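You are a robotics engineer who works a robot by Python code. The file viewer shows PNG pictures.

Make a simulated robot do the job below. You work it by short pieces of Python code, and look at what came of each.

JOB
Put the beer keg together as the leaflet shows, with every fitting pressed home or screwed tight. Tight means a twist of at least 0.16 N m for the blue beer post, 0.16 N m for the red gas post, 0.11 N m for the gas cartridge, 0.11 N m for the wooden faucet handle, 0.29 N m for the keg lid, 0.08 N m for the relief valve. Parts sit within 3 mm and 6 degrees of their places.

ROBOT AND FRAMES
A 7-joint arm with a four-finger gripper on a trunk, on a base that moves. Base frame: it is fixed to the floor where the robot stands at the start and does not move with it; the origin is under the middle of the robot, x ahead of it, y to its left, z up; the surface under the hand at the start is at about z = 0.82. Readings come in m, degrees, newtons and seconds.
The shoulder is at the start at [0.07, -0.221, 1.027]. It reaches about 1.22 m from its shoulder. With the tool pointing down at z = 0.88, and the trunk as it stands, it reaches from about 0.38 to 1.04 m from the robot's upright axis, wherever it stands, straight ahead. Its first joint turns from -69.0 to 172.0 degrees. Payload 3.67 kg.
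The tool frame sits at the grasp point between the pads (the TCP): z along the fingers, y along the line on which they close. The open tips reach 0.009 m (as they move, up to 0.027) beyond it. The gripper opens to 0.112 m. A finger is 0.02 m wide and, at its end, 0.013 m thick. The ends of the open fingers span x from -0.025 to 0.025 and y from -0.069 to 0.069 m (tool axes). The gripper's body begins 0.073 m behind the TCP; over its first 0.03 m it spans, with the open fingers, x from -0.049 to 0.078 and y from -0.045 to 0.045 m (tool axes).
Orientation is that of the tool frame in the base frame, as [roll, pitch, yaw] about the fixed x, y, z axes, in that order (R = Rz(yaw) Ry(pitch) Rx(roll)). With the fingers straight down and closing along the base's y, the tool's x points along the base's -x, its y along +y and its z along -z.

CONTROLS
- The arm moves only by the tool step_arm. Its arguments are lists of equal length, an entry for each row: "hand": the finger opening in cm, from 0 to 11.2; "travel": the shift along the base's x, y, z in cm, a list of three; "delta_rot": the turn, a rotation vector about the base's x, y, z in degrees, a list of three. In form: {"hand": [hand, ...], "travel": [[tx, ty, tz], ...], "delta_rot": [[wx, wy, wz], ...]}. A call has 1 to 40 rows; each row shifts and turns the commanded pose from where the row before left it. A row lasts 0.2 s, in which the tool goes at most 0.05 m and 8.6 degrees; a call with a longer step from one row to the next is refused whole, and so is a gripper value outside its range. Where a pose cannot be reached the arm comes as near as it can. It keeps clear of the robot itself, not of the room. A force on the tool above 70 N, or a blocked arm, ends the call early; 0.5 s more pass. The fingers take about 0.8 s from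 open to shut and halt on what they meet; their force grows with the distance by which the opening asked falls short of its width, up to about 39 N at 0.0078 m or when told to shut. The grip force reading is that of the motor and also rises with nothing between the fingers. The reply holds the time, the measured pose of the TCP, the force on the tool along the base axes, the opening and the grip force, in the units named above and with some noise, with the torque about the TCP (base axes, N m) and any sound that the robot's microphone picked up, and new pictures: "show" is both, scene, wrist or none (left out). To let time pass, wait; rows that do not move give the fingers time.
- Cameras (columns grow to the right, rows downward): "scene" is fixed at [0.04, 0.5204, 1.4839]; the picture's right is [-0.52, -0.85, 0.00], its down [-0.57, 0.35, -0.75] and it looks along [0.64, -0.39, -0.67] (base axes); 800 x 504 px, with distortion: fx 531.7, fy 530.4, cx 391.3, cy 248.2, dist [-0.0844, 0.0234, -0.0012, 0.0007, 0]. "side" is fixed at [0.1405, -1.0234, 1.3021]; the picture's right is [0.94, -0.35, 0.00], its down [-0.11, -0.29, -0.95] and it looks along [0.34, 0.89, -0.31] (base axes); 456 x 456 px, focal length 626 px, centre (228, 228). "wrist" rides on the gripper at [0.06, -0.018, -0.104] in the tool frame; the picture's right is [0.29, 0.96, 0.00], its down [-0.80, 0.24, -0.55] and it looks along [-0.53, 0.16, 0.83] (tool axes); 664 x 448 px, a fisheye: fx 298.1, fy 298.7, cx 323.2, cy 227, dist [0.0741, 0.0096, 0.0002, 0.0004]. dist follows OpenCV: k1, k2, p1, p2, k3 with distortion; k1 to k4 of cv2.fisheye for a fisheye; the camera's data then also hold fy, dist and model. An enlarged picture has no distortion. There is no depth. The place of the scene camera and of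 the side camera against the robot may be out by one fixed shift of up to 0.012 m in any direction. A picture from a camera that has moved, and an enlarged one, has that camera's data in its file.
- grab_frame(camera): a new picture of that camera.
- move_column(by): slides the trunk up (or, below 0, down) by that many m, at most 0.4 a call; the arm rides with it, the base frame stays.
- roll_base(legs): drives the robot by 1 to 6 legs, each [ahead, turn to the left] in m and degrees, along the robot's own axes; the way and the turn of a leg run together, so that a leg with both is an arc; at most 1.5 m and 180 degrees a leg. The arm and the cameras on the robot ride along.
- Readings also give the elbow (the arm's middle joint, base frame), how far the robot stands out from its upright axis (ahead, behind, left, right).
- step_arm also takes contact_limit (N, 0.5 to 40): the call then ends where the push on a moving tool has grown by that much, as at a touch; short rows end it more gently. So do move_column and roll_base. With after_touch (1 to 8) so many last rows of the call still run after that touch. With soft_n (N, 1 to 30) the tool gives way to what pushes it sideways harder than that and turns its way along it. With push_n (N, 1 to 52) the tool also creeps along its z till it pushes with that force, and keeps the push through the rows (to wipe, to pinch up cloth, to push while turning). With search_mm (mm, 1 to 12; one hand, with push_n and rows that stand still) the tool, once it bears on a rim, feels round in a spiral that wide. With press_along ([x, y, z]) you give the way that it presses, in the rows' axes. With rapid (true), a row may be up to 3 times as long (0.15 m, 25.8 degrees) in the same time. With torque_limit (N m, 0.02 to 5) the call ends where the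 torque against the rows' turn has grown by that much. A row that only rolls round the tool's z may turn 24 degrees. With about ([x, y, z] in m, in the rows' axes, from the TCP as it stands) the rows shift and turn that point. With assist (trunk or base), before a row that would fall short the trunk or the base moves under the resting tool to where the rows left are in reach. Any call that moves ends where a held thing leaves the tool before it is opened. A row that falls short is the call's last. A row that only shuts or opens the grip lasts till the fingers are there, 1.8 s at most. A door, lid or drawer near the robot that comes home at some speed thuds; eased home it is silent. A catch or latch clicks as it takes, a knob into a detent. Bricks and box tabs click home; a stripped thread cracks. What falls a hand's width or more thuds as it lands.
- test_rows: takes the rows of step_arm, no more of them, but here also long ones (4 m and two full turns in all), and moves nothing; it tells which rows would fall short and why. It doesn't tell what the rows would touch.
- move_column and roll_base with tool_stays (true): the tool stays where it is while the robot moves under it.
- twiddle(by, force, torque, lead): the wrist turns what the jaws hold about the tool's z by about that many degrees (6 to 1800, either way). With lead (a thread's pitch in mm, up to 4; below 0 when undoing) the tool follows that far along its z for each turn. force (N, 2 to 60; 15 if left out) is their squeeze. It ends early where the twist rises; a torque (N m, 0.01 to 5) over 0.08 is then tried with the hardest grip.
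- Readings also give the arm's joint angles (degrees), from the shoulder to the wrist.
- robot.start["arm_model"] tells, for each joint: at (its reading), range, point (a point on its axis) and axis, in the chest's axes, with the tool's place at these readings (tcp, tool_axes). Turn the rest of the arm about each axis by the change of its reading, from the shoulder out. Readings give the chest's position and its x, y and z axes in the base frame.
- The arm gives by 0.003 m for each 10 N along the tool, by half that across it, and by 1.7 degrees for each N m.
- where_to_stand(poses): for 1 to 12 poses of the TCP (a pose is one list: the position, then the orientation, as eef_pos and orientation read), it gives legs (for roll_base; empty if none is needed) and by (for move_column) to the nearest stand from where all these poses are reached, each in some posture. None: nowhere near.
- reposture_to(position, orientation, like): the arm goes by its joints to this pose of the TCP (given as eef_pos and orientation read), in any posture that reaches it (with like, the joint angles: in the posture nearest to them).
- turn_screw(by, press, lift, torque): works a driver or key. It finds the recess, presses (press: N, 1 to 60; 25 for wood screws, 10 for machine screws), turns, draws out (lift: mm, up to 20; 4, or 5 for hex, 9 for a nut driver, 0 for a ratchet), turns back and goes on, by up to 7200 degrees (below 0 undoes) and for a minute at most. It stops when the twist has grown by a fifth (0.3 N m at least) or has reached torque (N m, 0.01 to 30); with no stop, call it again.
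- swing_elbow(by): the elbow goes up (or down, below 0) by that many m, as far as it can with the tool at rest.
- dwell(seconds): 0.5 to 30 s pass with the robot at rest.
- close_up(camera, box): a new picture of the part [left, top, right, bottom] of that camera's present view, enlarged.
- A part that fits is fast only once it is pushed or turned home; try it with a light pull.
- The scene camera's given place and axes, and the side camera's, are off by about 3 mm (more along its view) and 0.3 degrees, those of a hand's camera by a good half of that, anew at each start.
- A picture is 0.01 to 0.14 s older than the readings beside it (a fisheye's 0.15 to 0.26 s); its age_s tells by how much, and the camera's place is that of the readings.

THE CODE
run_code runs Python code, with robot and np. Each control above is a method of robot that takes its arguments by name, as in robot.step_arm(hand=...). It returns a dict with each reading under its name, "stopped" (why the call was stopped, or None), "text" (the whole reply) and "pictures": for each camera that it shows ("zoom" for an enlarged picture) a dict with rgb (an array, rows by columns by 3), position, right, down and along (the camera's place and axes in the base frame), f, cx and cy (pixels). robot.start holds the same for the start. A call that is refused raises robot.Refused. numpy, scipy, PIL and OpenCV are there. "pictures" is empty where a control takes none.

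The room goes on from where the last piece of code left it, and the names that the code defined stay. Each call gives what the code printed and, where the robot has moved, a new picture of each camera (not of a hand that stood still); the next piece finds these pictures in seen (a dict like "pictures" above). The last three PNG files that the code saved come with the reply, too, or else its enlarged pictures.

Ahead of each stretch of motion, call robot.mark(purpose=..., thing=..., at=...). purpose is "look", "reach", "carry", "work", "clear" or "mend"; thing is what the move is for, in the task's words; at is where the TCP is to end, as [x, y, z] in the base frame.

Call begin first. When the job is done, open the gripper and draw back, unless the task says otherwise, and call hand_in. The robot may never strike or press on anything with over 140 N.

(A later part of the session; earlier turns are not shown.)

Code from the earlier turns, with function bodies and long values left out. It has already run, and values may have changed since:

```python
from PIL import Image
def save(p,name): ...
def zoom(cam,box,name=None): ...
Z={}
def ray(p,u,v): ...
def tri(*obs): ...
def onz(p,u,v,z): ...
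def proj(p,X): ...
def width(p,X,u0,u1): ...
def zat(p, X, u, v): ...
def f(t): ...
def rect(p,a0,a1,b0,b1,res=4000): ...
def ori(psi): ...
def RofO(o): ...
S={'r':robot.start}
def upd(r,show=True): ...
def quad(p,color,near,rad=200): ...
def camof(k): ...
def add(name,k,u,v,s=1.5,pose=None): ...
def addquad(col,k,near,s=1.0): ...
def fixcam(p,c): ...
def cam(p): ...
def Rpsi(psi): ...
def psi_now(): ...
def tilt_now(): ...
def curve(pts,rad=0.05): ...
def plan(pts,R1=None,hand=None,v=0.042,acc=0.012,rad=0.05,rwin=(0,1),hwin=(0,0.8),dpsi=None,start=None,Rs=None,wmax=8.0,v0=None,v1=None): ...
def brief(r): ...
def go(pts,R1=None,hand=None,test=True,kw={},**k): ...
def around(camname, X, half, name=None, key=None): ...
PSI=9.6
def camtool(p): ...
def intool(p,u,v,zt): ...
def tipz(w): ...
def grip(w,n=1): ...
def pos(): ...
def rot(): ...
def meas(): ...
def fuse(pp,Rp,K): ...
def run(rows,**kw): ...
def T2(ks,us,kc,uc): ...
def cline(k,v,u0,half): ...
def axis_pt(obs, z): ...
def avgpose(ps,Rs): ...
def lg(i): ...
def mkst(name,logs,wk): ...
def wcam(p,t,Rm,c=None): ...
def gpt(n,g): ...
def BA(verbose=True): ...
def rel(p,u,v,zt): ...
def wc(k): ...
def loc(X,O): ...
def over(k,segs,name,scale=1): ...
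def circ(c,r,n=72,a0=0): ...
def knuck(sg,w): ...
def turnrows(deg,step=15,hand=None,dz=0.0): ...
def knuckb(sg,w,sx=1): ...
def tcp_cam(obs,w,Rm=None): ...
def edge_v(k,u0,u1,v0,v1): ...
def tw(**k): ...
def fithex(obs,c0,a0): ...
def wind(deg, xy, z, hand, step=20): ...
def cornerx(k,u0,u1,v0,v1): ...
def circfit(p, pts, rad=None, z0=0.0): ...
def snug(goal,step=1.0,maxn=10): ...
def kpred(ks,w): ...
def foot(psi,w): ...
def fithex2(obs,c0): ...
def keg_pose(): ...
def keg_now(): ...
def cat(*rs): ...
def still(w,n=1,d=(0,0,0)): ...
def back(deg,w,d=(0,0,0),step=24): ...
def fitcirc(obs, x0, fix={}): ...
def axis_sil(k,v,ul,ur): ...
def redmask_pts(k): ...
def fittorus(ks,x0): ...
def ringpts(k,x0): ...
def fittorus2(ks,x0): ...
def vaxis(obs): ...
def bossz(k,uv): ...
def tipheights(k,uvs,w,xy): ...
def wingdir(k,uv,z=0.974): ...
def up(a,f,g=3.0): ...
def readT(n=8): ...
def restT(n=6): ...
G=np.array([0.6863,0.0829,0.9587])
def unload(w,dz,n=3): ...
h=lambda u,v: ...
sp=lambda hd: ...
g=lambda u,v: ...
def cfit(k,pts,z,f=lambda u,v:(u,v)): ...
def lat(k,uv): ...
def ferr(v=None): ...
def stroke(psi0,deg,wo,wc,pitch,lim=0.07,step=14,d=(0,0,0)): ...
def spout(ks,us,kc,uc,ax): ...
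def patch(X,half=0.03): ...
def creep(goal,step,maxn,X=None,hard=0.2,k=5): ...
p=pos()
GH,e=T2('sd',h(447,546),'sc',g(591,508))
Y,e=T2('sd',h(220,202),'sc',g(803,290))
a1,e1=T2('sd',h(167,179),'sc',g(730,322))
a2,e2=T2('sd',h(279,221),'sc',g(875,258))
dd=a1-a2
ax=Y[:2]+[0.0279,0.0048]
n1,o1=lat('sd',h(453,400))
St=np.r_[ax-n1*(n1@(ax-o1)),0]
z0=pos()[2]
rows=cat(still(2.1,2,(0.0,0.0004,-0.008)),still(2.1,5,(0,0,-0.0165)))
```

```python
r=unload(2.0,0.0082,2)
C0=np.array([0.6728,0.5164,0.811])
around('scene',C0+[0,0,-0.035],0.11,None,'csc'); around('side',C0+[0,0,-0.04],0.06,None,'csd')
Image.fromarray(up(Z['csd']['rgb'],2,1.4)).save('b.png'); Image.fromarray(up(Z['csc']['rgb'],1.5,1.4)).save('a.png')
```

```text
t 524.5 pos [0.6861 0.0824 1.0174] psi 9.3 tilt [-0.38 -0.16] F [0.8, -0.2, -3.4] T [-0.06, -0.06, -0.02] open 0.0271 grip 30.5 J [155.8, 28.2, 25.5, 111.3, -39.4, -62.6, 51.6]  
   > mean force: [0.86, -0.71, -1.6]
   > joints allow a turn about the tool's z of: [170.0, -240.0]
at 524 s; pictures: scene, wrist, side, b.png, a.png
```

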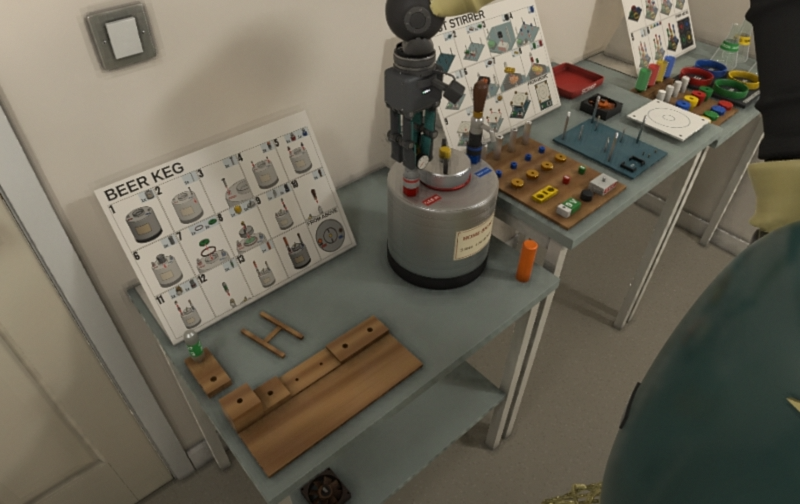

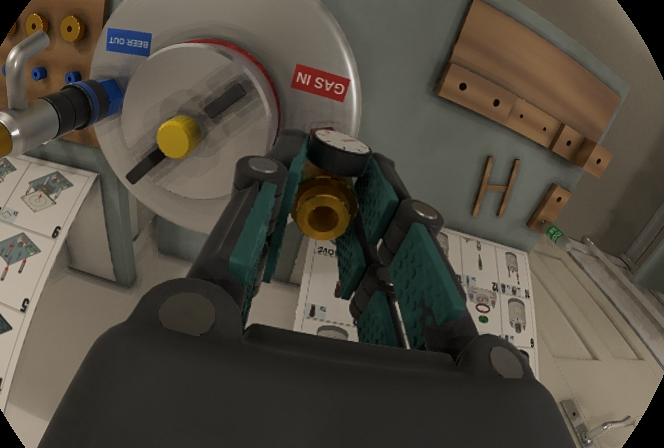

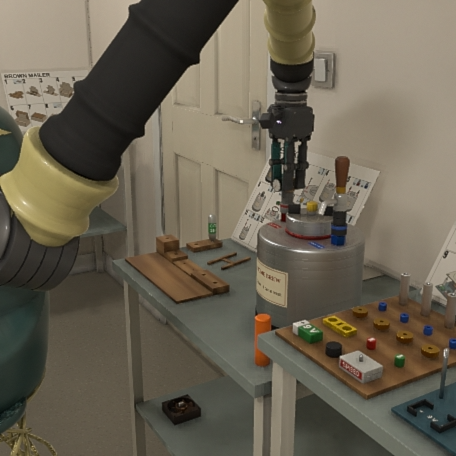

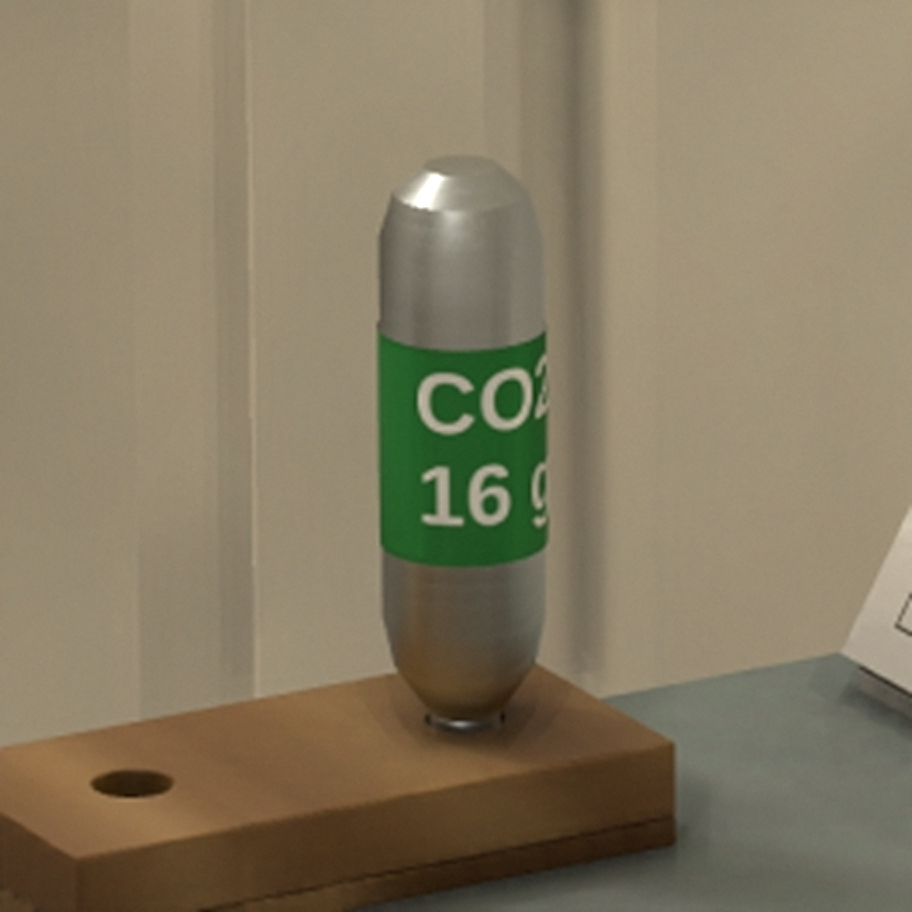

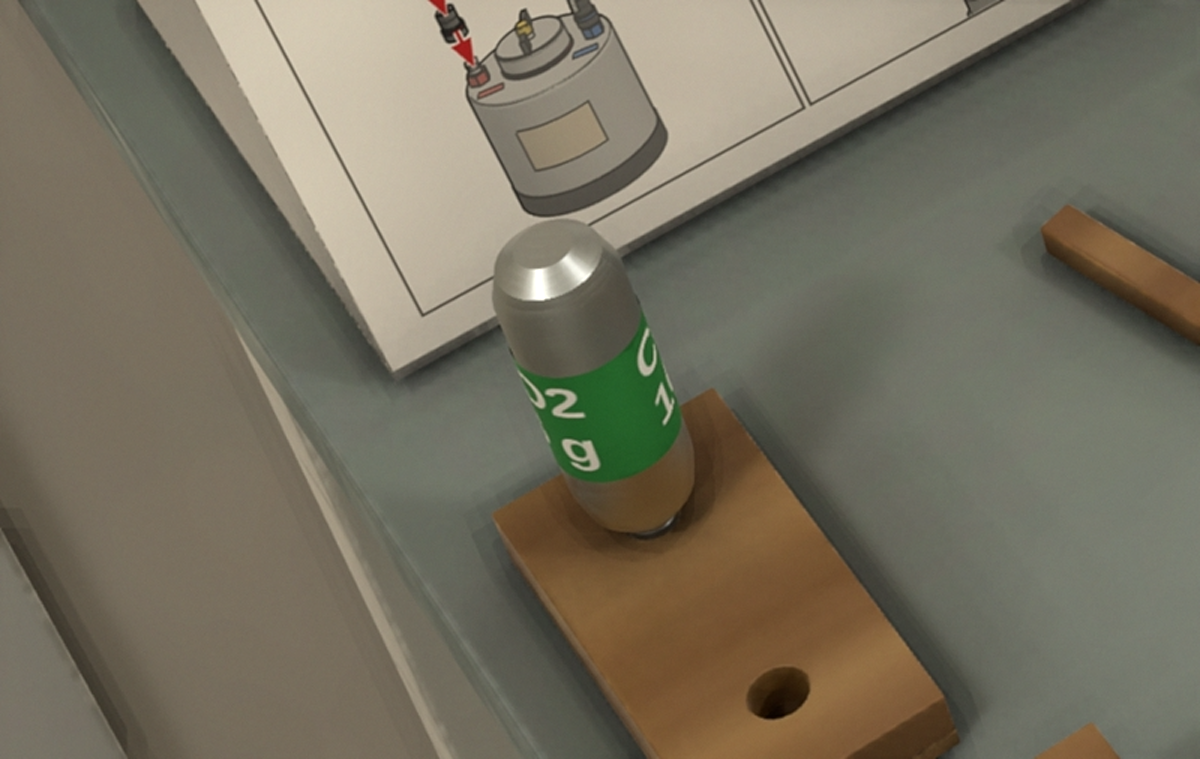

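```python
CT,e=T2('csd',h(459,164),'csc',g(545,245)); print('cart top',CT,e)
CB=vaxis([('csd',h(0,590)[1],h(383,0)[0],h(546,0)[0]),('csc',g(0,440)[1],g(551,0)[0],g(691,0)[0])]); print('lower axis',CB)
robot.mark(purpose='clear',thing='regulator',at=[0.686,0.0824,1.06])
r=run(still(4.0,1)); S['p'],S['R']=meas()
robot.mark(purpose='reach',thing='gas cartridge',at=[0.673,0.5164,0.8065])
p=pos()
r=go([(p[0],p[1],1.11),(0.675,0.36,1.05),(CT[0],CT[1],0.95),(CT[0],CT[1],0.85)],Rpsi(100),3.6,rwin=(0.12,0.85),hwin=(0.3,0.7))
print(S['r']['elbow'])
around('scene',(CT[0],CT[1],0.825),0.09,'a.png','sc'); around('side',(CT[0],CT[1],0.825),0.065,'b.png','sd')
Z['w']=robot.grab_frame(camera='wrist')['pictures']['wrist']
kpred(['sc','sd'],0.036)
```

```text
cart top [0.6741 0.5176 0.8113] 0.08
lower axis [0.6745 0.5179]
t 525.1 pos [0.6847 0.0834 1.018 ] psi 9.4 tilt [-0.34 -0.08] F [0.8, -0.3, 1.0] T [-0.01, 0.0, 0.02] open 0.0396 grip 0.0 J [155.8, 28.3, 25.5, 111.4, -39.5, -62.3, 51.6]  
   > mean force: [0.53, -0.03, -0.46]
   > joints allow a turn about the tool's z of: [170.0, -240.0]
   est [0.6857 0.0826 1.0175] innov mm [-1.4  1.1  0.6] deg [ 0.33 -0.15  0.2 ]
t 529.4 pos [0.6713 0.518  0.8505] psi 100.0 tilt [-0.05  0.04] F [0.1, -0.4, 0.0] T [-0.01, 0.04, 0.01] open 0.0358 grip 0.0 J [115.7, -2.3, 53.0, 70.0, -49.9, -67.9, -20.0]  
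   > joints allow a turn about the tool's z of: [170.0, -160.0]
   est [0.6713 0.5178 0.8502] innov mm [-2.8  0.4  0.5] deg [0.08 0.12 0.1 ]
   rows 19 err mm [-2.8  0.2  0.2]
[0.5671, 0.0736, 1.2285]
sc {(1, 1): [530.0, 138.0], (1, -1): [295.0, 263.0], (-1, 1): [399.0, -26.0], (-1, -1): [171.0, 90.0]}
sd {(1, 1): [165.0, 103.0], (1, -1): [79.0, 63.0], (-1, 1): [358.0, 74.0], (-1, -1): [269.0, 35.0]}
at 529 s; pictures: scene, wrist, side, a.png, b.png
```

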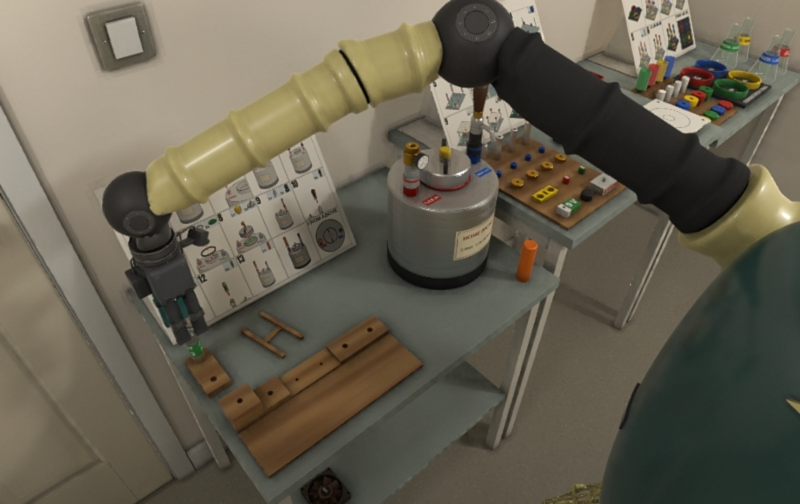

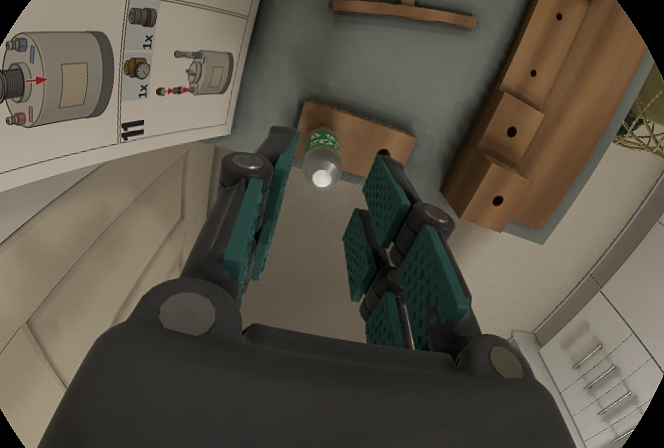

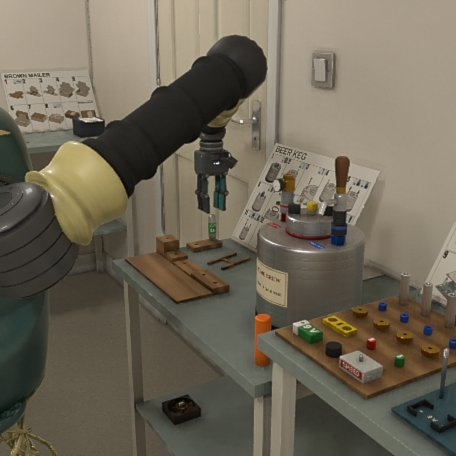

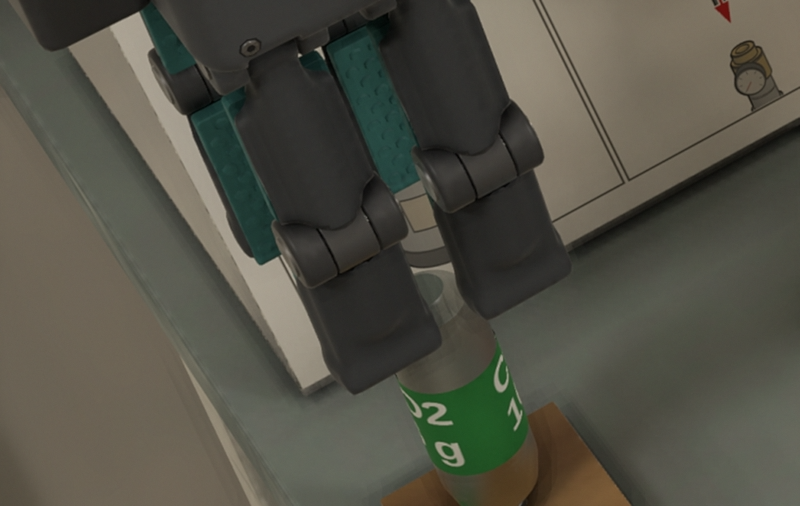

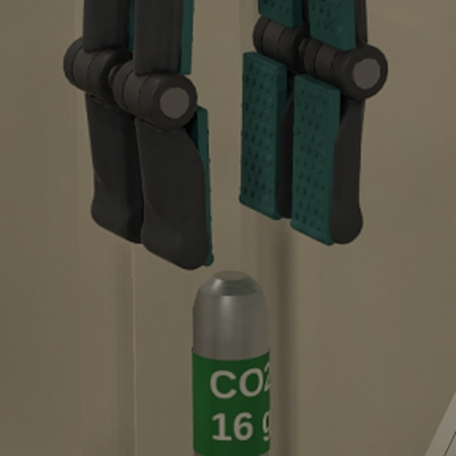

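```python
t,e=tcp_cam([('sc',1,(287,257),-1),('sd',1,(174,102)),('sd',-1,(367,73))],0.0358); print(t,e,(t-pos())*1000,(CT-t)*1000)
w=rel(Z['w'],321,178,t[2]-0.8113); print(w, rot().apply(w)*1000)
```

```text
[0.6742 0.5188 0.85  ] [-0.2 -0.7  0.1  0.4 -0.8  0.3] [ 2.899   1.0439 -0.2549] [ -0.0591  -1.2321 -38.6794]
[-0.0003 -0.0015  0.0387] [  1.4304   0.5685 -38.6722]
at 529 s; pictures: none, as the robot has not moved
```

```python
d=np.array([0.0003,-0.0004,0.8065-t[2]])
r=go([pos()+[d[0],d[1],-0.012],pos()+d],Rpsi(100),3.2,rad=0.01)
r=run(cat(still(1.45,1),still(1.45,2)))
around('scene',(CT[0],CT[1],0.775),0.09,'a.png','sc'); around('side',(CT[0],CT[1],0.775),0.06,'b.png','sd')
print(S['r']['elbow'])
```

```text
t 530.4 pos [0.6749 0.5175 0.8074] psi 100.0 tilt [-0.05  0.02] F [-0.1, -0.4, -0.1] T [0.01, -0.03, 0.03] open 0.0318 grip 0.2 J [113.1, -2.9, 51.5, 69.9, -51.0, -65.3, -19.6]  
   > joints allow a turn about the tool's z of: [180.0, -160.0]
   est [0.6749 0.5174 0.8069] innov mm [3.3 0.1 0.6] deg [0.06 0.21 0.1 ]
   rows 3 err mm [3.3 0.  0.2]
t 531.3 pos [0.6752 0.5175 0.8075] psi 100.1 tilt [ 0.03 -0.08] F [0.7, 0.1, 0.4] T [0.0, -0.02, 0.01] open 0.0183 grip 15.4 J [113.3, -3.1, 51.3, 69.9, -51.2, -65.4, -19.4]  
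   > mean force: [-0.11, 0.02, 0.08]
   > joints allow a turn about the tool's z of: [180.0, -160.0]
   est [0.675  0.5174 0.8071] innov mm [0.3 0.1 0.6] deg [-0.37 -0.32  0.18]
[0.574, 0.0815, 1.2084]
at 531 s; pictures: scene, wrist, side, a.png, b.png
```

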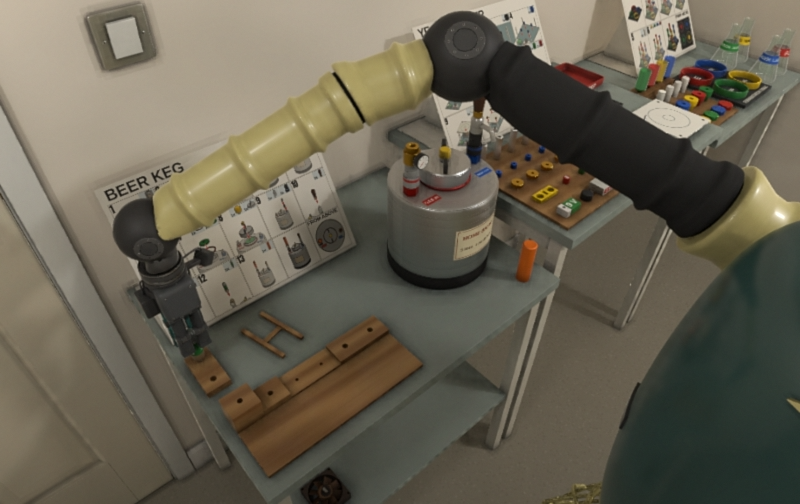

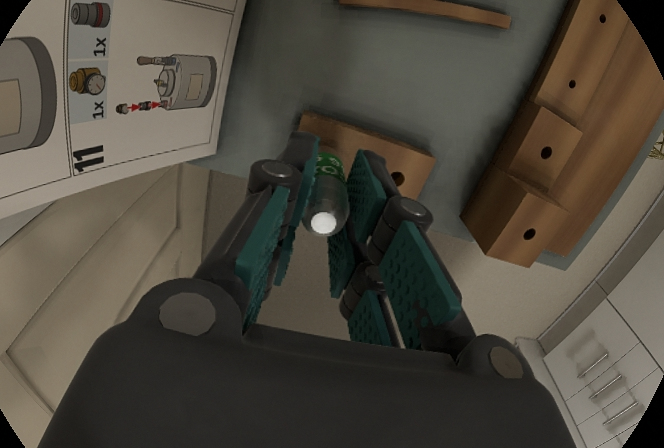

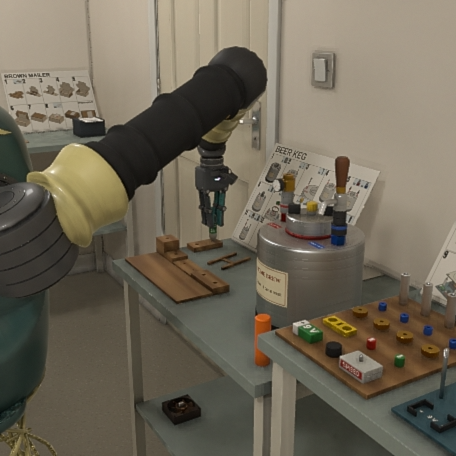

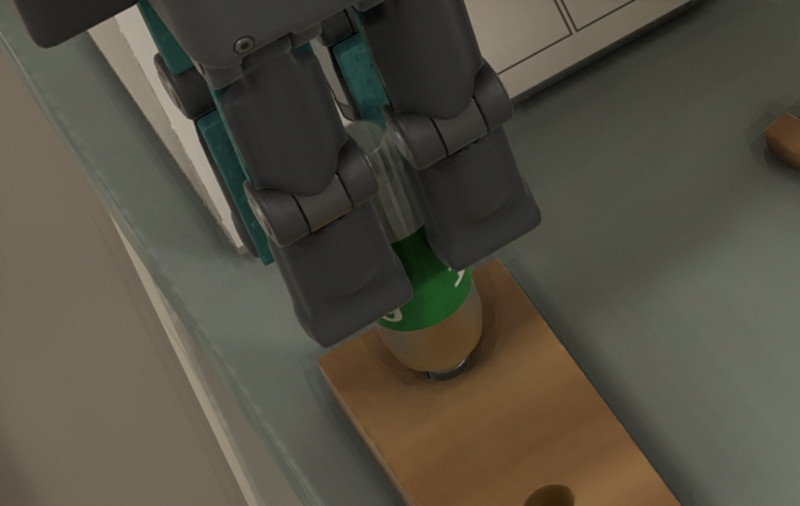

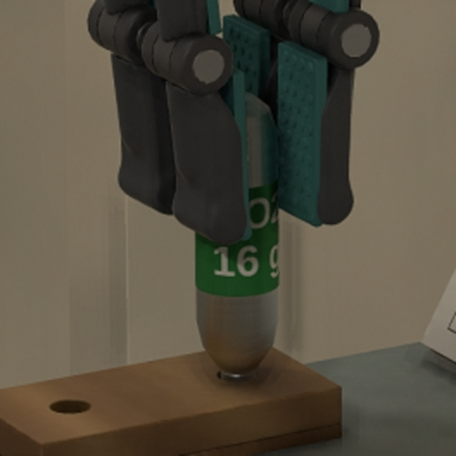

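```python
robot.mark(purpose='carry',thing='gas cartridge',at=[0.6858,0.0829,1.096])
p=pos()
r=go([(p[0],p[1],0.98),(0.675,0.28,1.14),(0.6858,0.0829,1.16),(0.6858,0.0829,1.112)],Rpsi(215),dpsi=215-psi_now(),rwin=(0.15,0.92),v0=0.004)
print(S['r']['elbow'])
RG=np.array([0.6864,0.0833,1.0175])
around('scene',RG+[0,0,0.012],0.07,None,'sc'); around('side',RG+[0,0,0.012],0.05,None,'sd')
Image.fromarray(up(Z['sd']['rgb'],2,1.6)).save('b.png'); Image.fromarray(up(Z['sc']['rgb'],1.5,1.6)).save('a.png')
z=zoom('wrist',[275,95,375,195]); Z['wz']=z; Image.fromarray(up(z['rgb'],1.5,1.6)).save('c.png')
```

```text
t 536.1 pos [0.6868 0.0807 1.1114] psi -145.0 tilt [-0.2  -0.03] F [-0.3, -0.7, -0.3] T [-0.02, -0.04, 0.01] open 0.0183 grip 14.5 J [130.0, 48.3, 73.6, 105.7, -60.9, -96.9, -134.9]  
   > joints allow a turn about the tool's z of: [360.0, -40.0]
   est [0.6862 0.0807 1.1117] innov mm [ 1.  -2.2 -0.6] deg [-0.07  0.44  0.1 ]
   rows 22 err mm [ 0.4 -2.2 -0.3]
[0.5725, -0.3798, 1.2604]
at 536 s; pictures: scene, wrist, side, b.png, a.png, c.png
```

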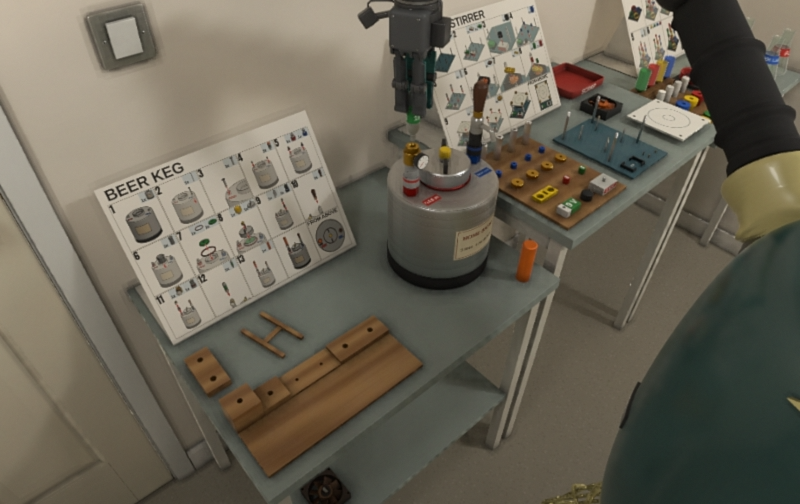

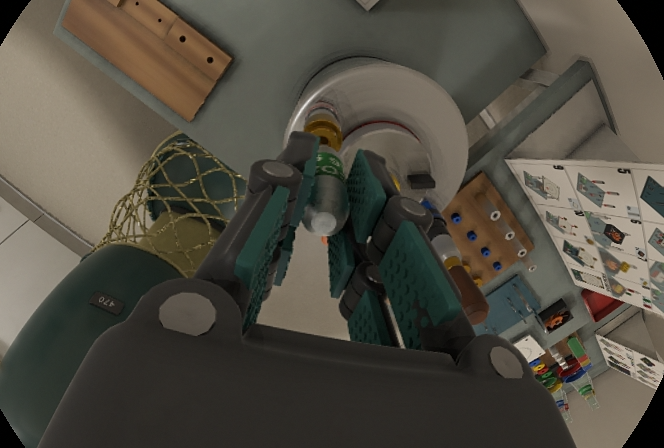

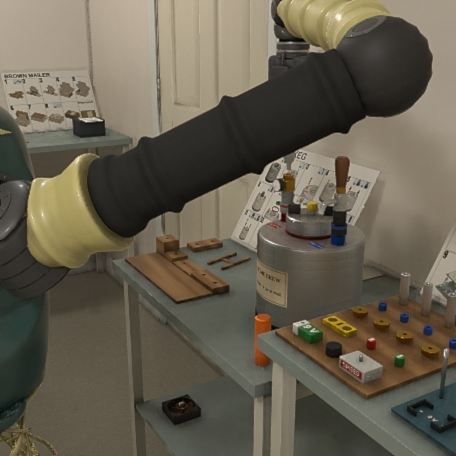

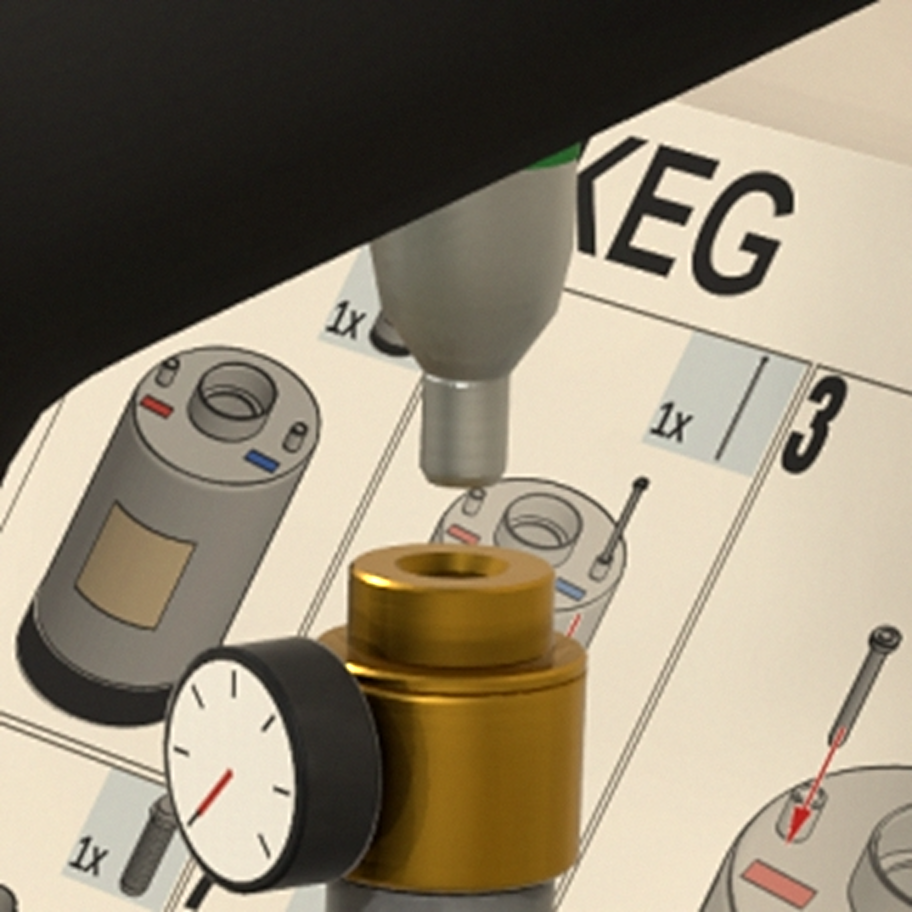

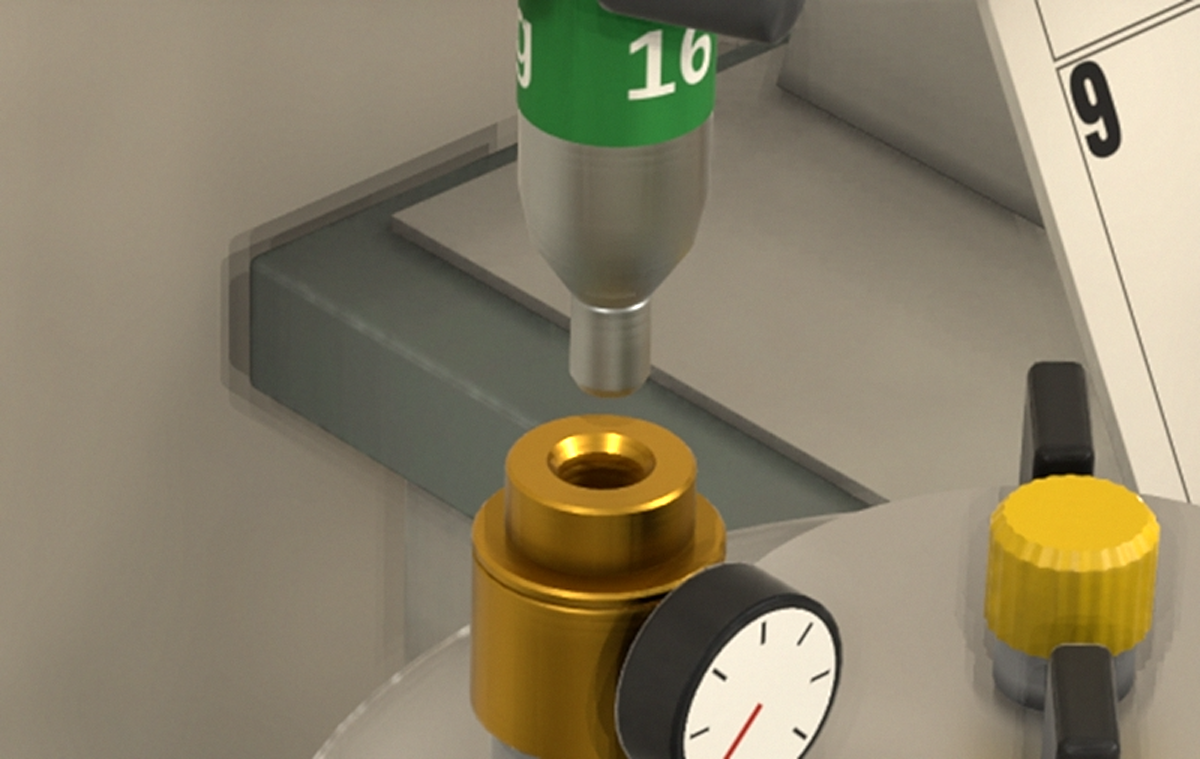

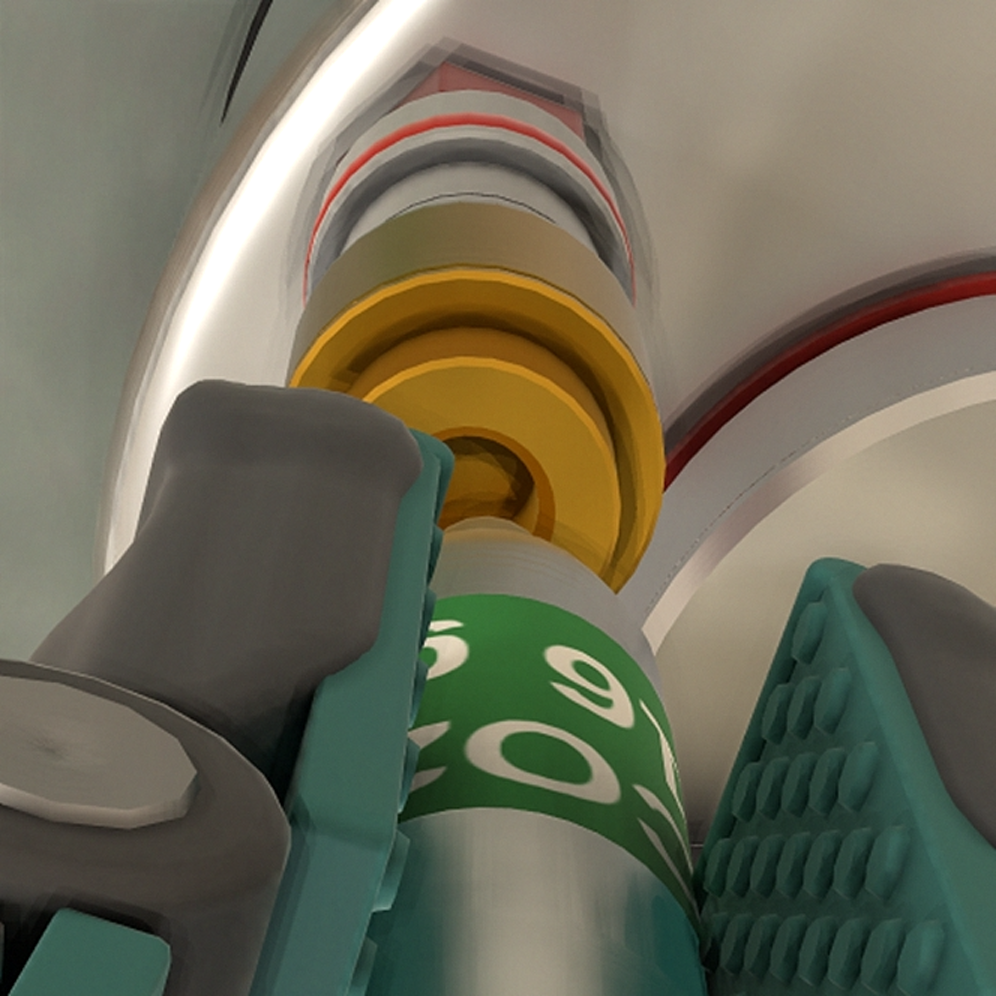

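```python
RG,e=T2('sd',h(452,564),'sc',g(602,461)); print('port',RG,e)
c=vaxis([('sd',h(0,455)[1],h(420,0)[0],h(506,0)[0]),('sc',g(0,368)[1],g(569.5,0)[0],g(650,0)[0])])
q=vaxis([('sd',h(0,580)[1],h(349,0)[0],h(555,0)[0]),('sc',g(0,470)[1],g(507,0)[0],g(697,0)[0])]); print(c,q,(q-c)*1000)
zb=zat(cam('sd'),c,*h(461,479)); print('neck bottom',zb)
Y,e=T2('sd',h(230,772),'sc',g(760,705)); dd=Y[:2]-q; print('gauge heading',np.degrees(np.arctan2(dd[1],dd[0]))+180)
d=q-c; assert np.abs(d).max()<0.004
z0=pos()[2]
rows=cat(still(1.45,2,(d[0],d[1],-0.006)),still(1.45,6,(0,0,-0.014)))
r=run(rows,contact_limit=3.5); print('down',(z0-pos()[2])*1000)
around('side',RG+[0,0,0.005],0.04,None,'sd'); Image.fromarray(up(Z['sd']['rgb'],2,1.6)).save('b.png')
```

```text
port [0.6866 0.0828 1.0179] 0.08
[0.6871 0.0818] [0.6867 0.0827] [-0.412   0.9185]
neck bottom 1.0275999568060594
gauge heading 8.946433158457637
t 538.4 pos [0.6867 0.0824 1.0934] psi -144.9 tilt [-0.44  0.01] F [-1.2, -0.1, -2.0] T [0.0, 0.06, 0.03] open 0.0183 grip 14.5 J [128.8, 48.7, 73.6, 106.8, -61.9, -95.9, -134.4] STOP stopped in row 8: the force on the tool changed by as much as was asked; the commanded pose now lies on the row's line, as far along as the tool got
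   > joints allow a turn about the tool's z of: [360.0, -40.0]
   > stopped in row 8: the force on the tool changed by as much as was asked; the commanded pose now lies on the row's line, as far along as the tool got
   est [0.6865 0.0822 1.0931] innov mm [0.9 0.8 1.7] deg [0.05 0.3  0.05]
down 18.66454725
at 538 s; pictures: scene, wrist, side, b.png
```

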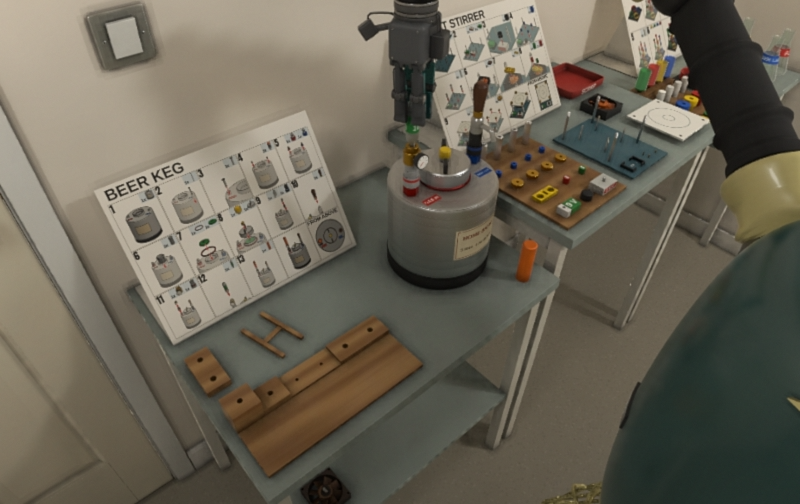

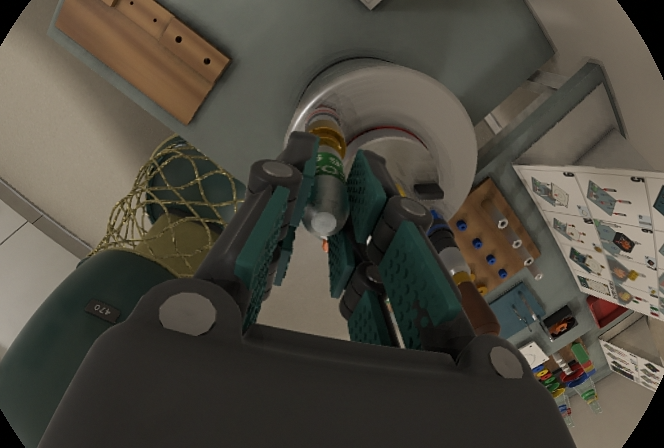

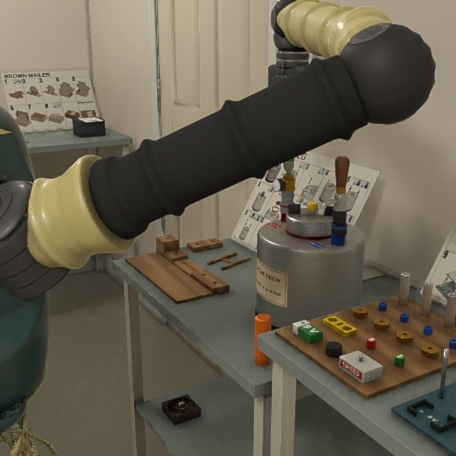

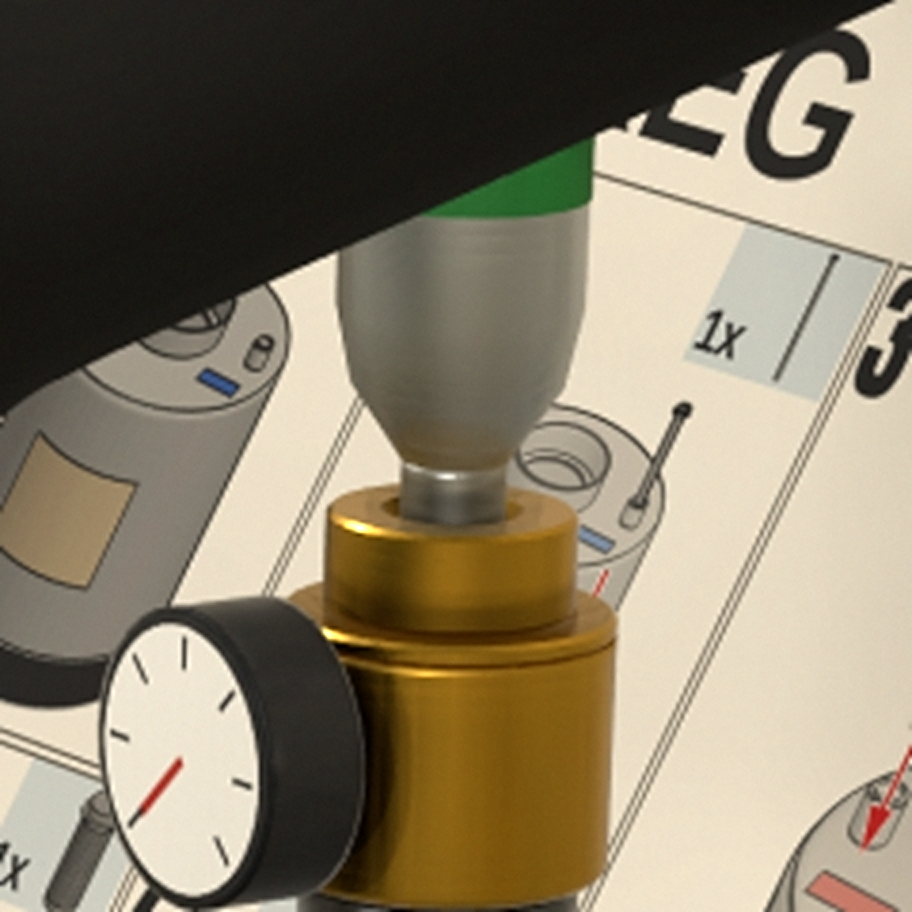

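```python
robot.mark(purpose='work',thing='gas cartridge',at=[0.6863,0.0824,1.09])
b0=Z['sd']['rgb'].copy()
r=run(turnrows(255,14,hand=1.45,dz=0.0012),torque_limit=0.06)
around('side',RG+[0,0,0.005],0.04,None,'sd'); b1=Z['sd']['rgb'].copy()
if not r['stopped']:
    r=stroke(215,255,2.7,1.5,0.00106,lim=0.06)
around('side',RG+[0,0,0.005],0.04,None,'sd'); b2=Z['sd']['rgb'].copy()
Image.fromarray(np.concatenate([up(b[80:340,150:320],2.5,1.6) for b in (b0,b1,b2)],1)).save('b.png')
```

```text
t 542.7 pos [0.6862 0.0824 1.0936] psi -40.0 tilt [ 0.12 -0.39] F [-0.8, 0.7, 4.2] T [0.06, 0.04, 0.02] open 0.0183 grip 14.6 J [158.1, 30.5, 30.3, 107.1, -39.1, -71.7, 101.6]  
   > joints allow a turn about the tool's z of: [120.0, -290.0]
   est [0.6864 0.0823 1.0923] innov mm [-0.3  0.2  1.7] deg [ 0.16 -0.06 -0.29]
t 547.0 pos [0.6858 0.0832 1.0921] psi -144.9 tilt [-0.39  0.02] F [0.9, -0.4, 0.4] T [-0.06, -0.02, 0.04] open 0.0183 grip 12.0 J [128.8, 48.7, 73.5, 106.9, -62.0, -95.6, -134.4]  
   > joints allow a turn about the tool's z of: [360.0, -40.0]
   est [0.6863 0.0825 1.0922] innov mm [-0.6  0.9 -0.2] deg [ 0.15 -0.07  0.2 ]
t 551.3 pos [0.6874 0.0816 1.092 ] psi -39.9 tilt [ 0.08 -0.3 ] F [-1.1, 0.1, 0.3] T [0.05, 0.02, 0.03] open 0.0183 grip 12.3 J [157.7, 30.8, 30.6, 107.0, -39.3, -71.9, 101.5]  
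   > joints allow a turn about the tool's z of: [120.0, -290.0]
   est [0.6866 0.0823 1.0916] innov mm [ 1.1 -0.9  0.5] deg [0.32 0.01 0.15]
at 551 s; pictures: scene, wrist, side, b.png
```

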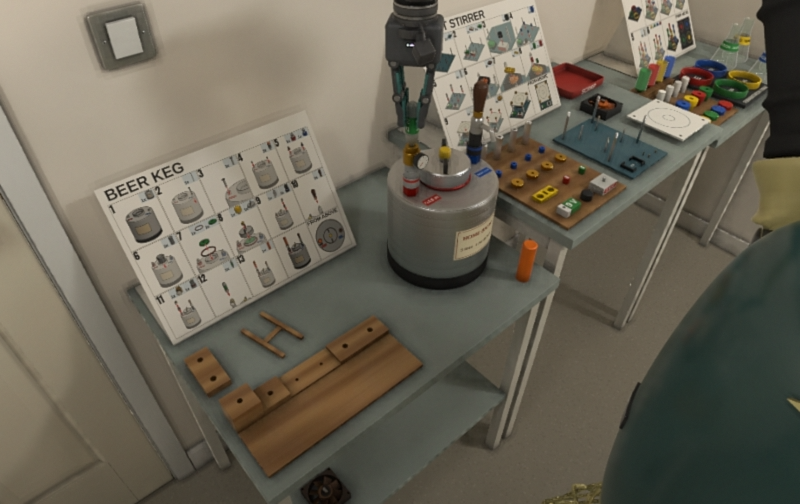

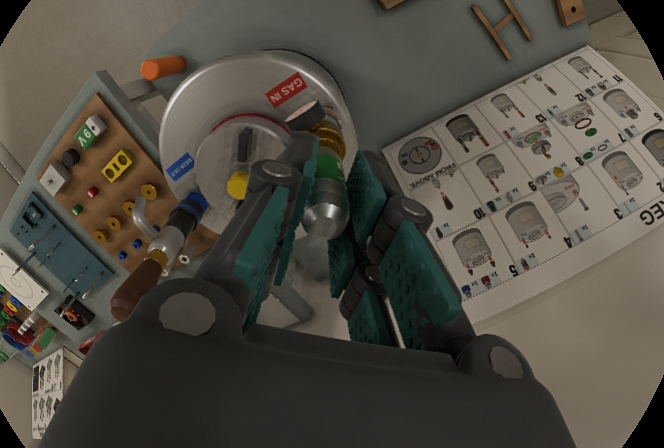

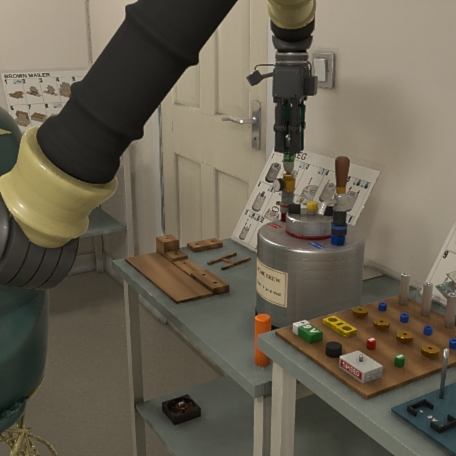

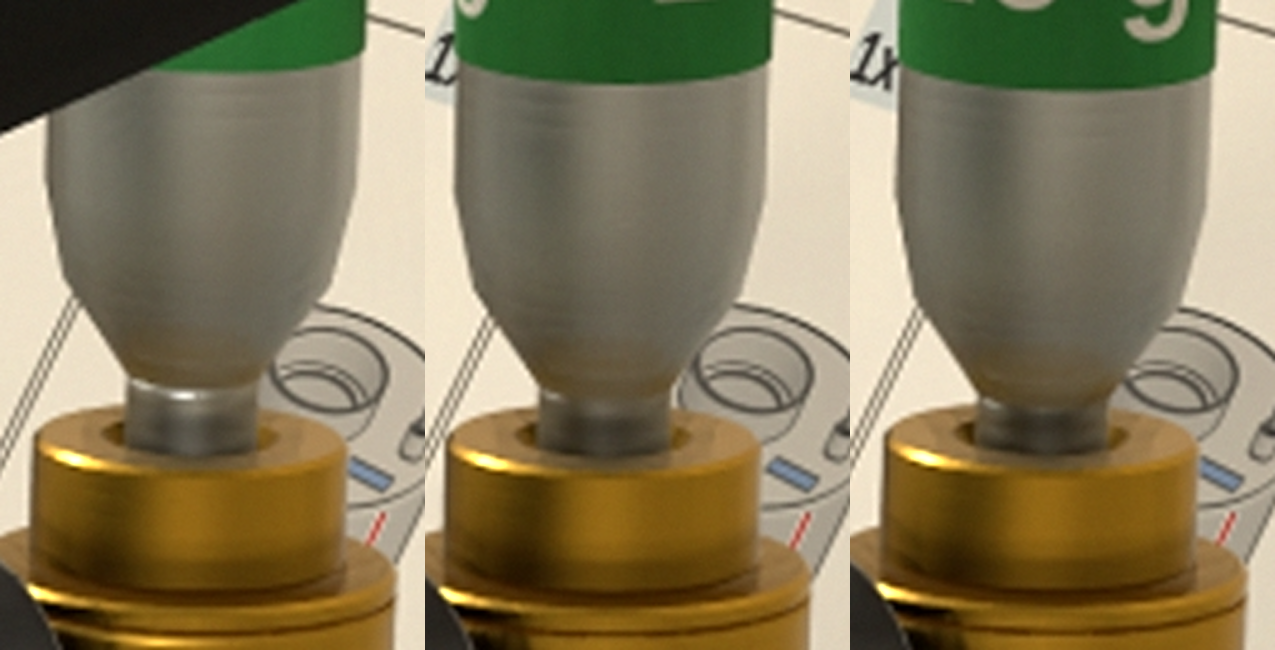

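```python
tot=510
for i in range(2):
    p0=None
    r=stroke(215,255,2.7,1.5,0.0010,lim=0.055,step=13)
    tot+=(215-psi_now())%360
    if r['stopped'] or r['torque'][2]>0.07: break
print('total',tot)
around('side',RG+[0,0,0.005],0.04,None,'sd'); b3=Z['sd']['rgb'].copy()
Image.fromarray(np.concatenate([up(b[80:456,30:320],2,1.6) for b in (b2,b3)],1)).save('b.png')
```

```text
t 555.0 pos [0.6865 0.0814 1.0934] psi -145.0 tilt [-0.26  0.08] F [-0.2, -0.3, 1.4] T [-0.04, -0.09, -0.02] open 0.0193 grip 15.0 J [128.5, 48.9, 74.0, 107.0, -62.3, -95.8, -133.9]  
   > joints allow a turn about the tool's z of: [360.0, -40.0]
   est [0.6865 0.0821 1.0921] innov mm [-0.1 -0.9  1.8] deg [ 0.3  -0.22 -0.2 ]
t 559.9 pos [0.6855 0.0829 1.0914] psi -40.1 tilt [-0.11 -0.24] F [0.6, -0.2, -2.2] T [0.02, -0.03, -0.03] open 0.0188 grip 14.4 J [157.2, 31.5, 31.6, 106.9, -39.8, -72.7, 102.4]  
   > joints allow a turn about the tool's z of: [120.0, -290.0]
   est [0.6863 0.0823 1.0914] innov mm [-1.   0.8  0. ] deg [ 0.09  0.4  -0.15]
t 564.3 pos [0.6853 0.0819 1.0941] psi -145.0 tilt [-0.18  0.2 ] F [0.5, 0.0, 3.0] T [-0.04, -0.11, 0.01] open 0.0185 grip 11.1 J [128.0, 49.0, 74.5, 107.1, -62.5, -96.0, -134.0]  
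   > joints allow a turn about the tool's z of: [360.0, -40.0]
   est [0.686  0.0822 1.0941] innov mm [-1.  -0.4  2.7] deg [ 0.14 -0.12  0.1 ]
t 569.2 pos [0.6849 0.0828 1.0929] psi -40.0 tilt [-0.15 -0.17] F [-1.1, 0.6, 0.6] T [0.02, 0.09, -0.03] open 0.0185 grip 11.6 J [156.9, 32.1, 32.3, 107.2, -40.7, -72.8, 103.1]  
   > joints allow a turn about the tool's z of: [120.0, -290.0]
   est [0.6858 0.0823 1.0933] innov mm [-1.1  0.6 -0.5] deg [ 0.21 -0.01 -0.13]
total 1020.0936100699699
at 569 s; pictures: scene, wrist, side, b.png
```

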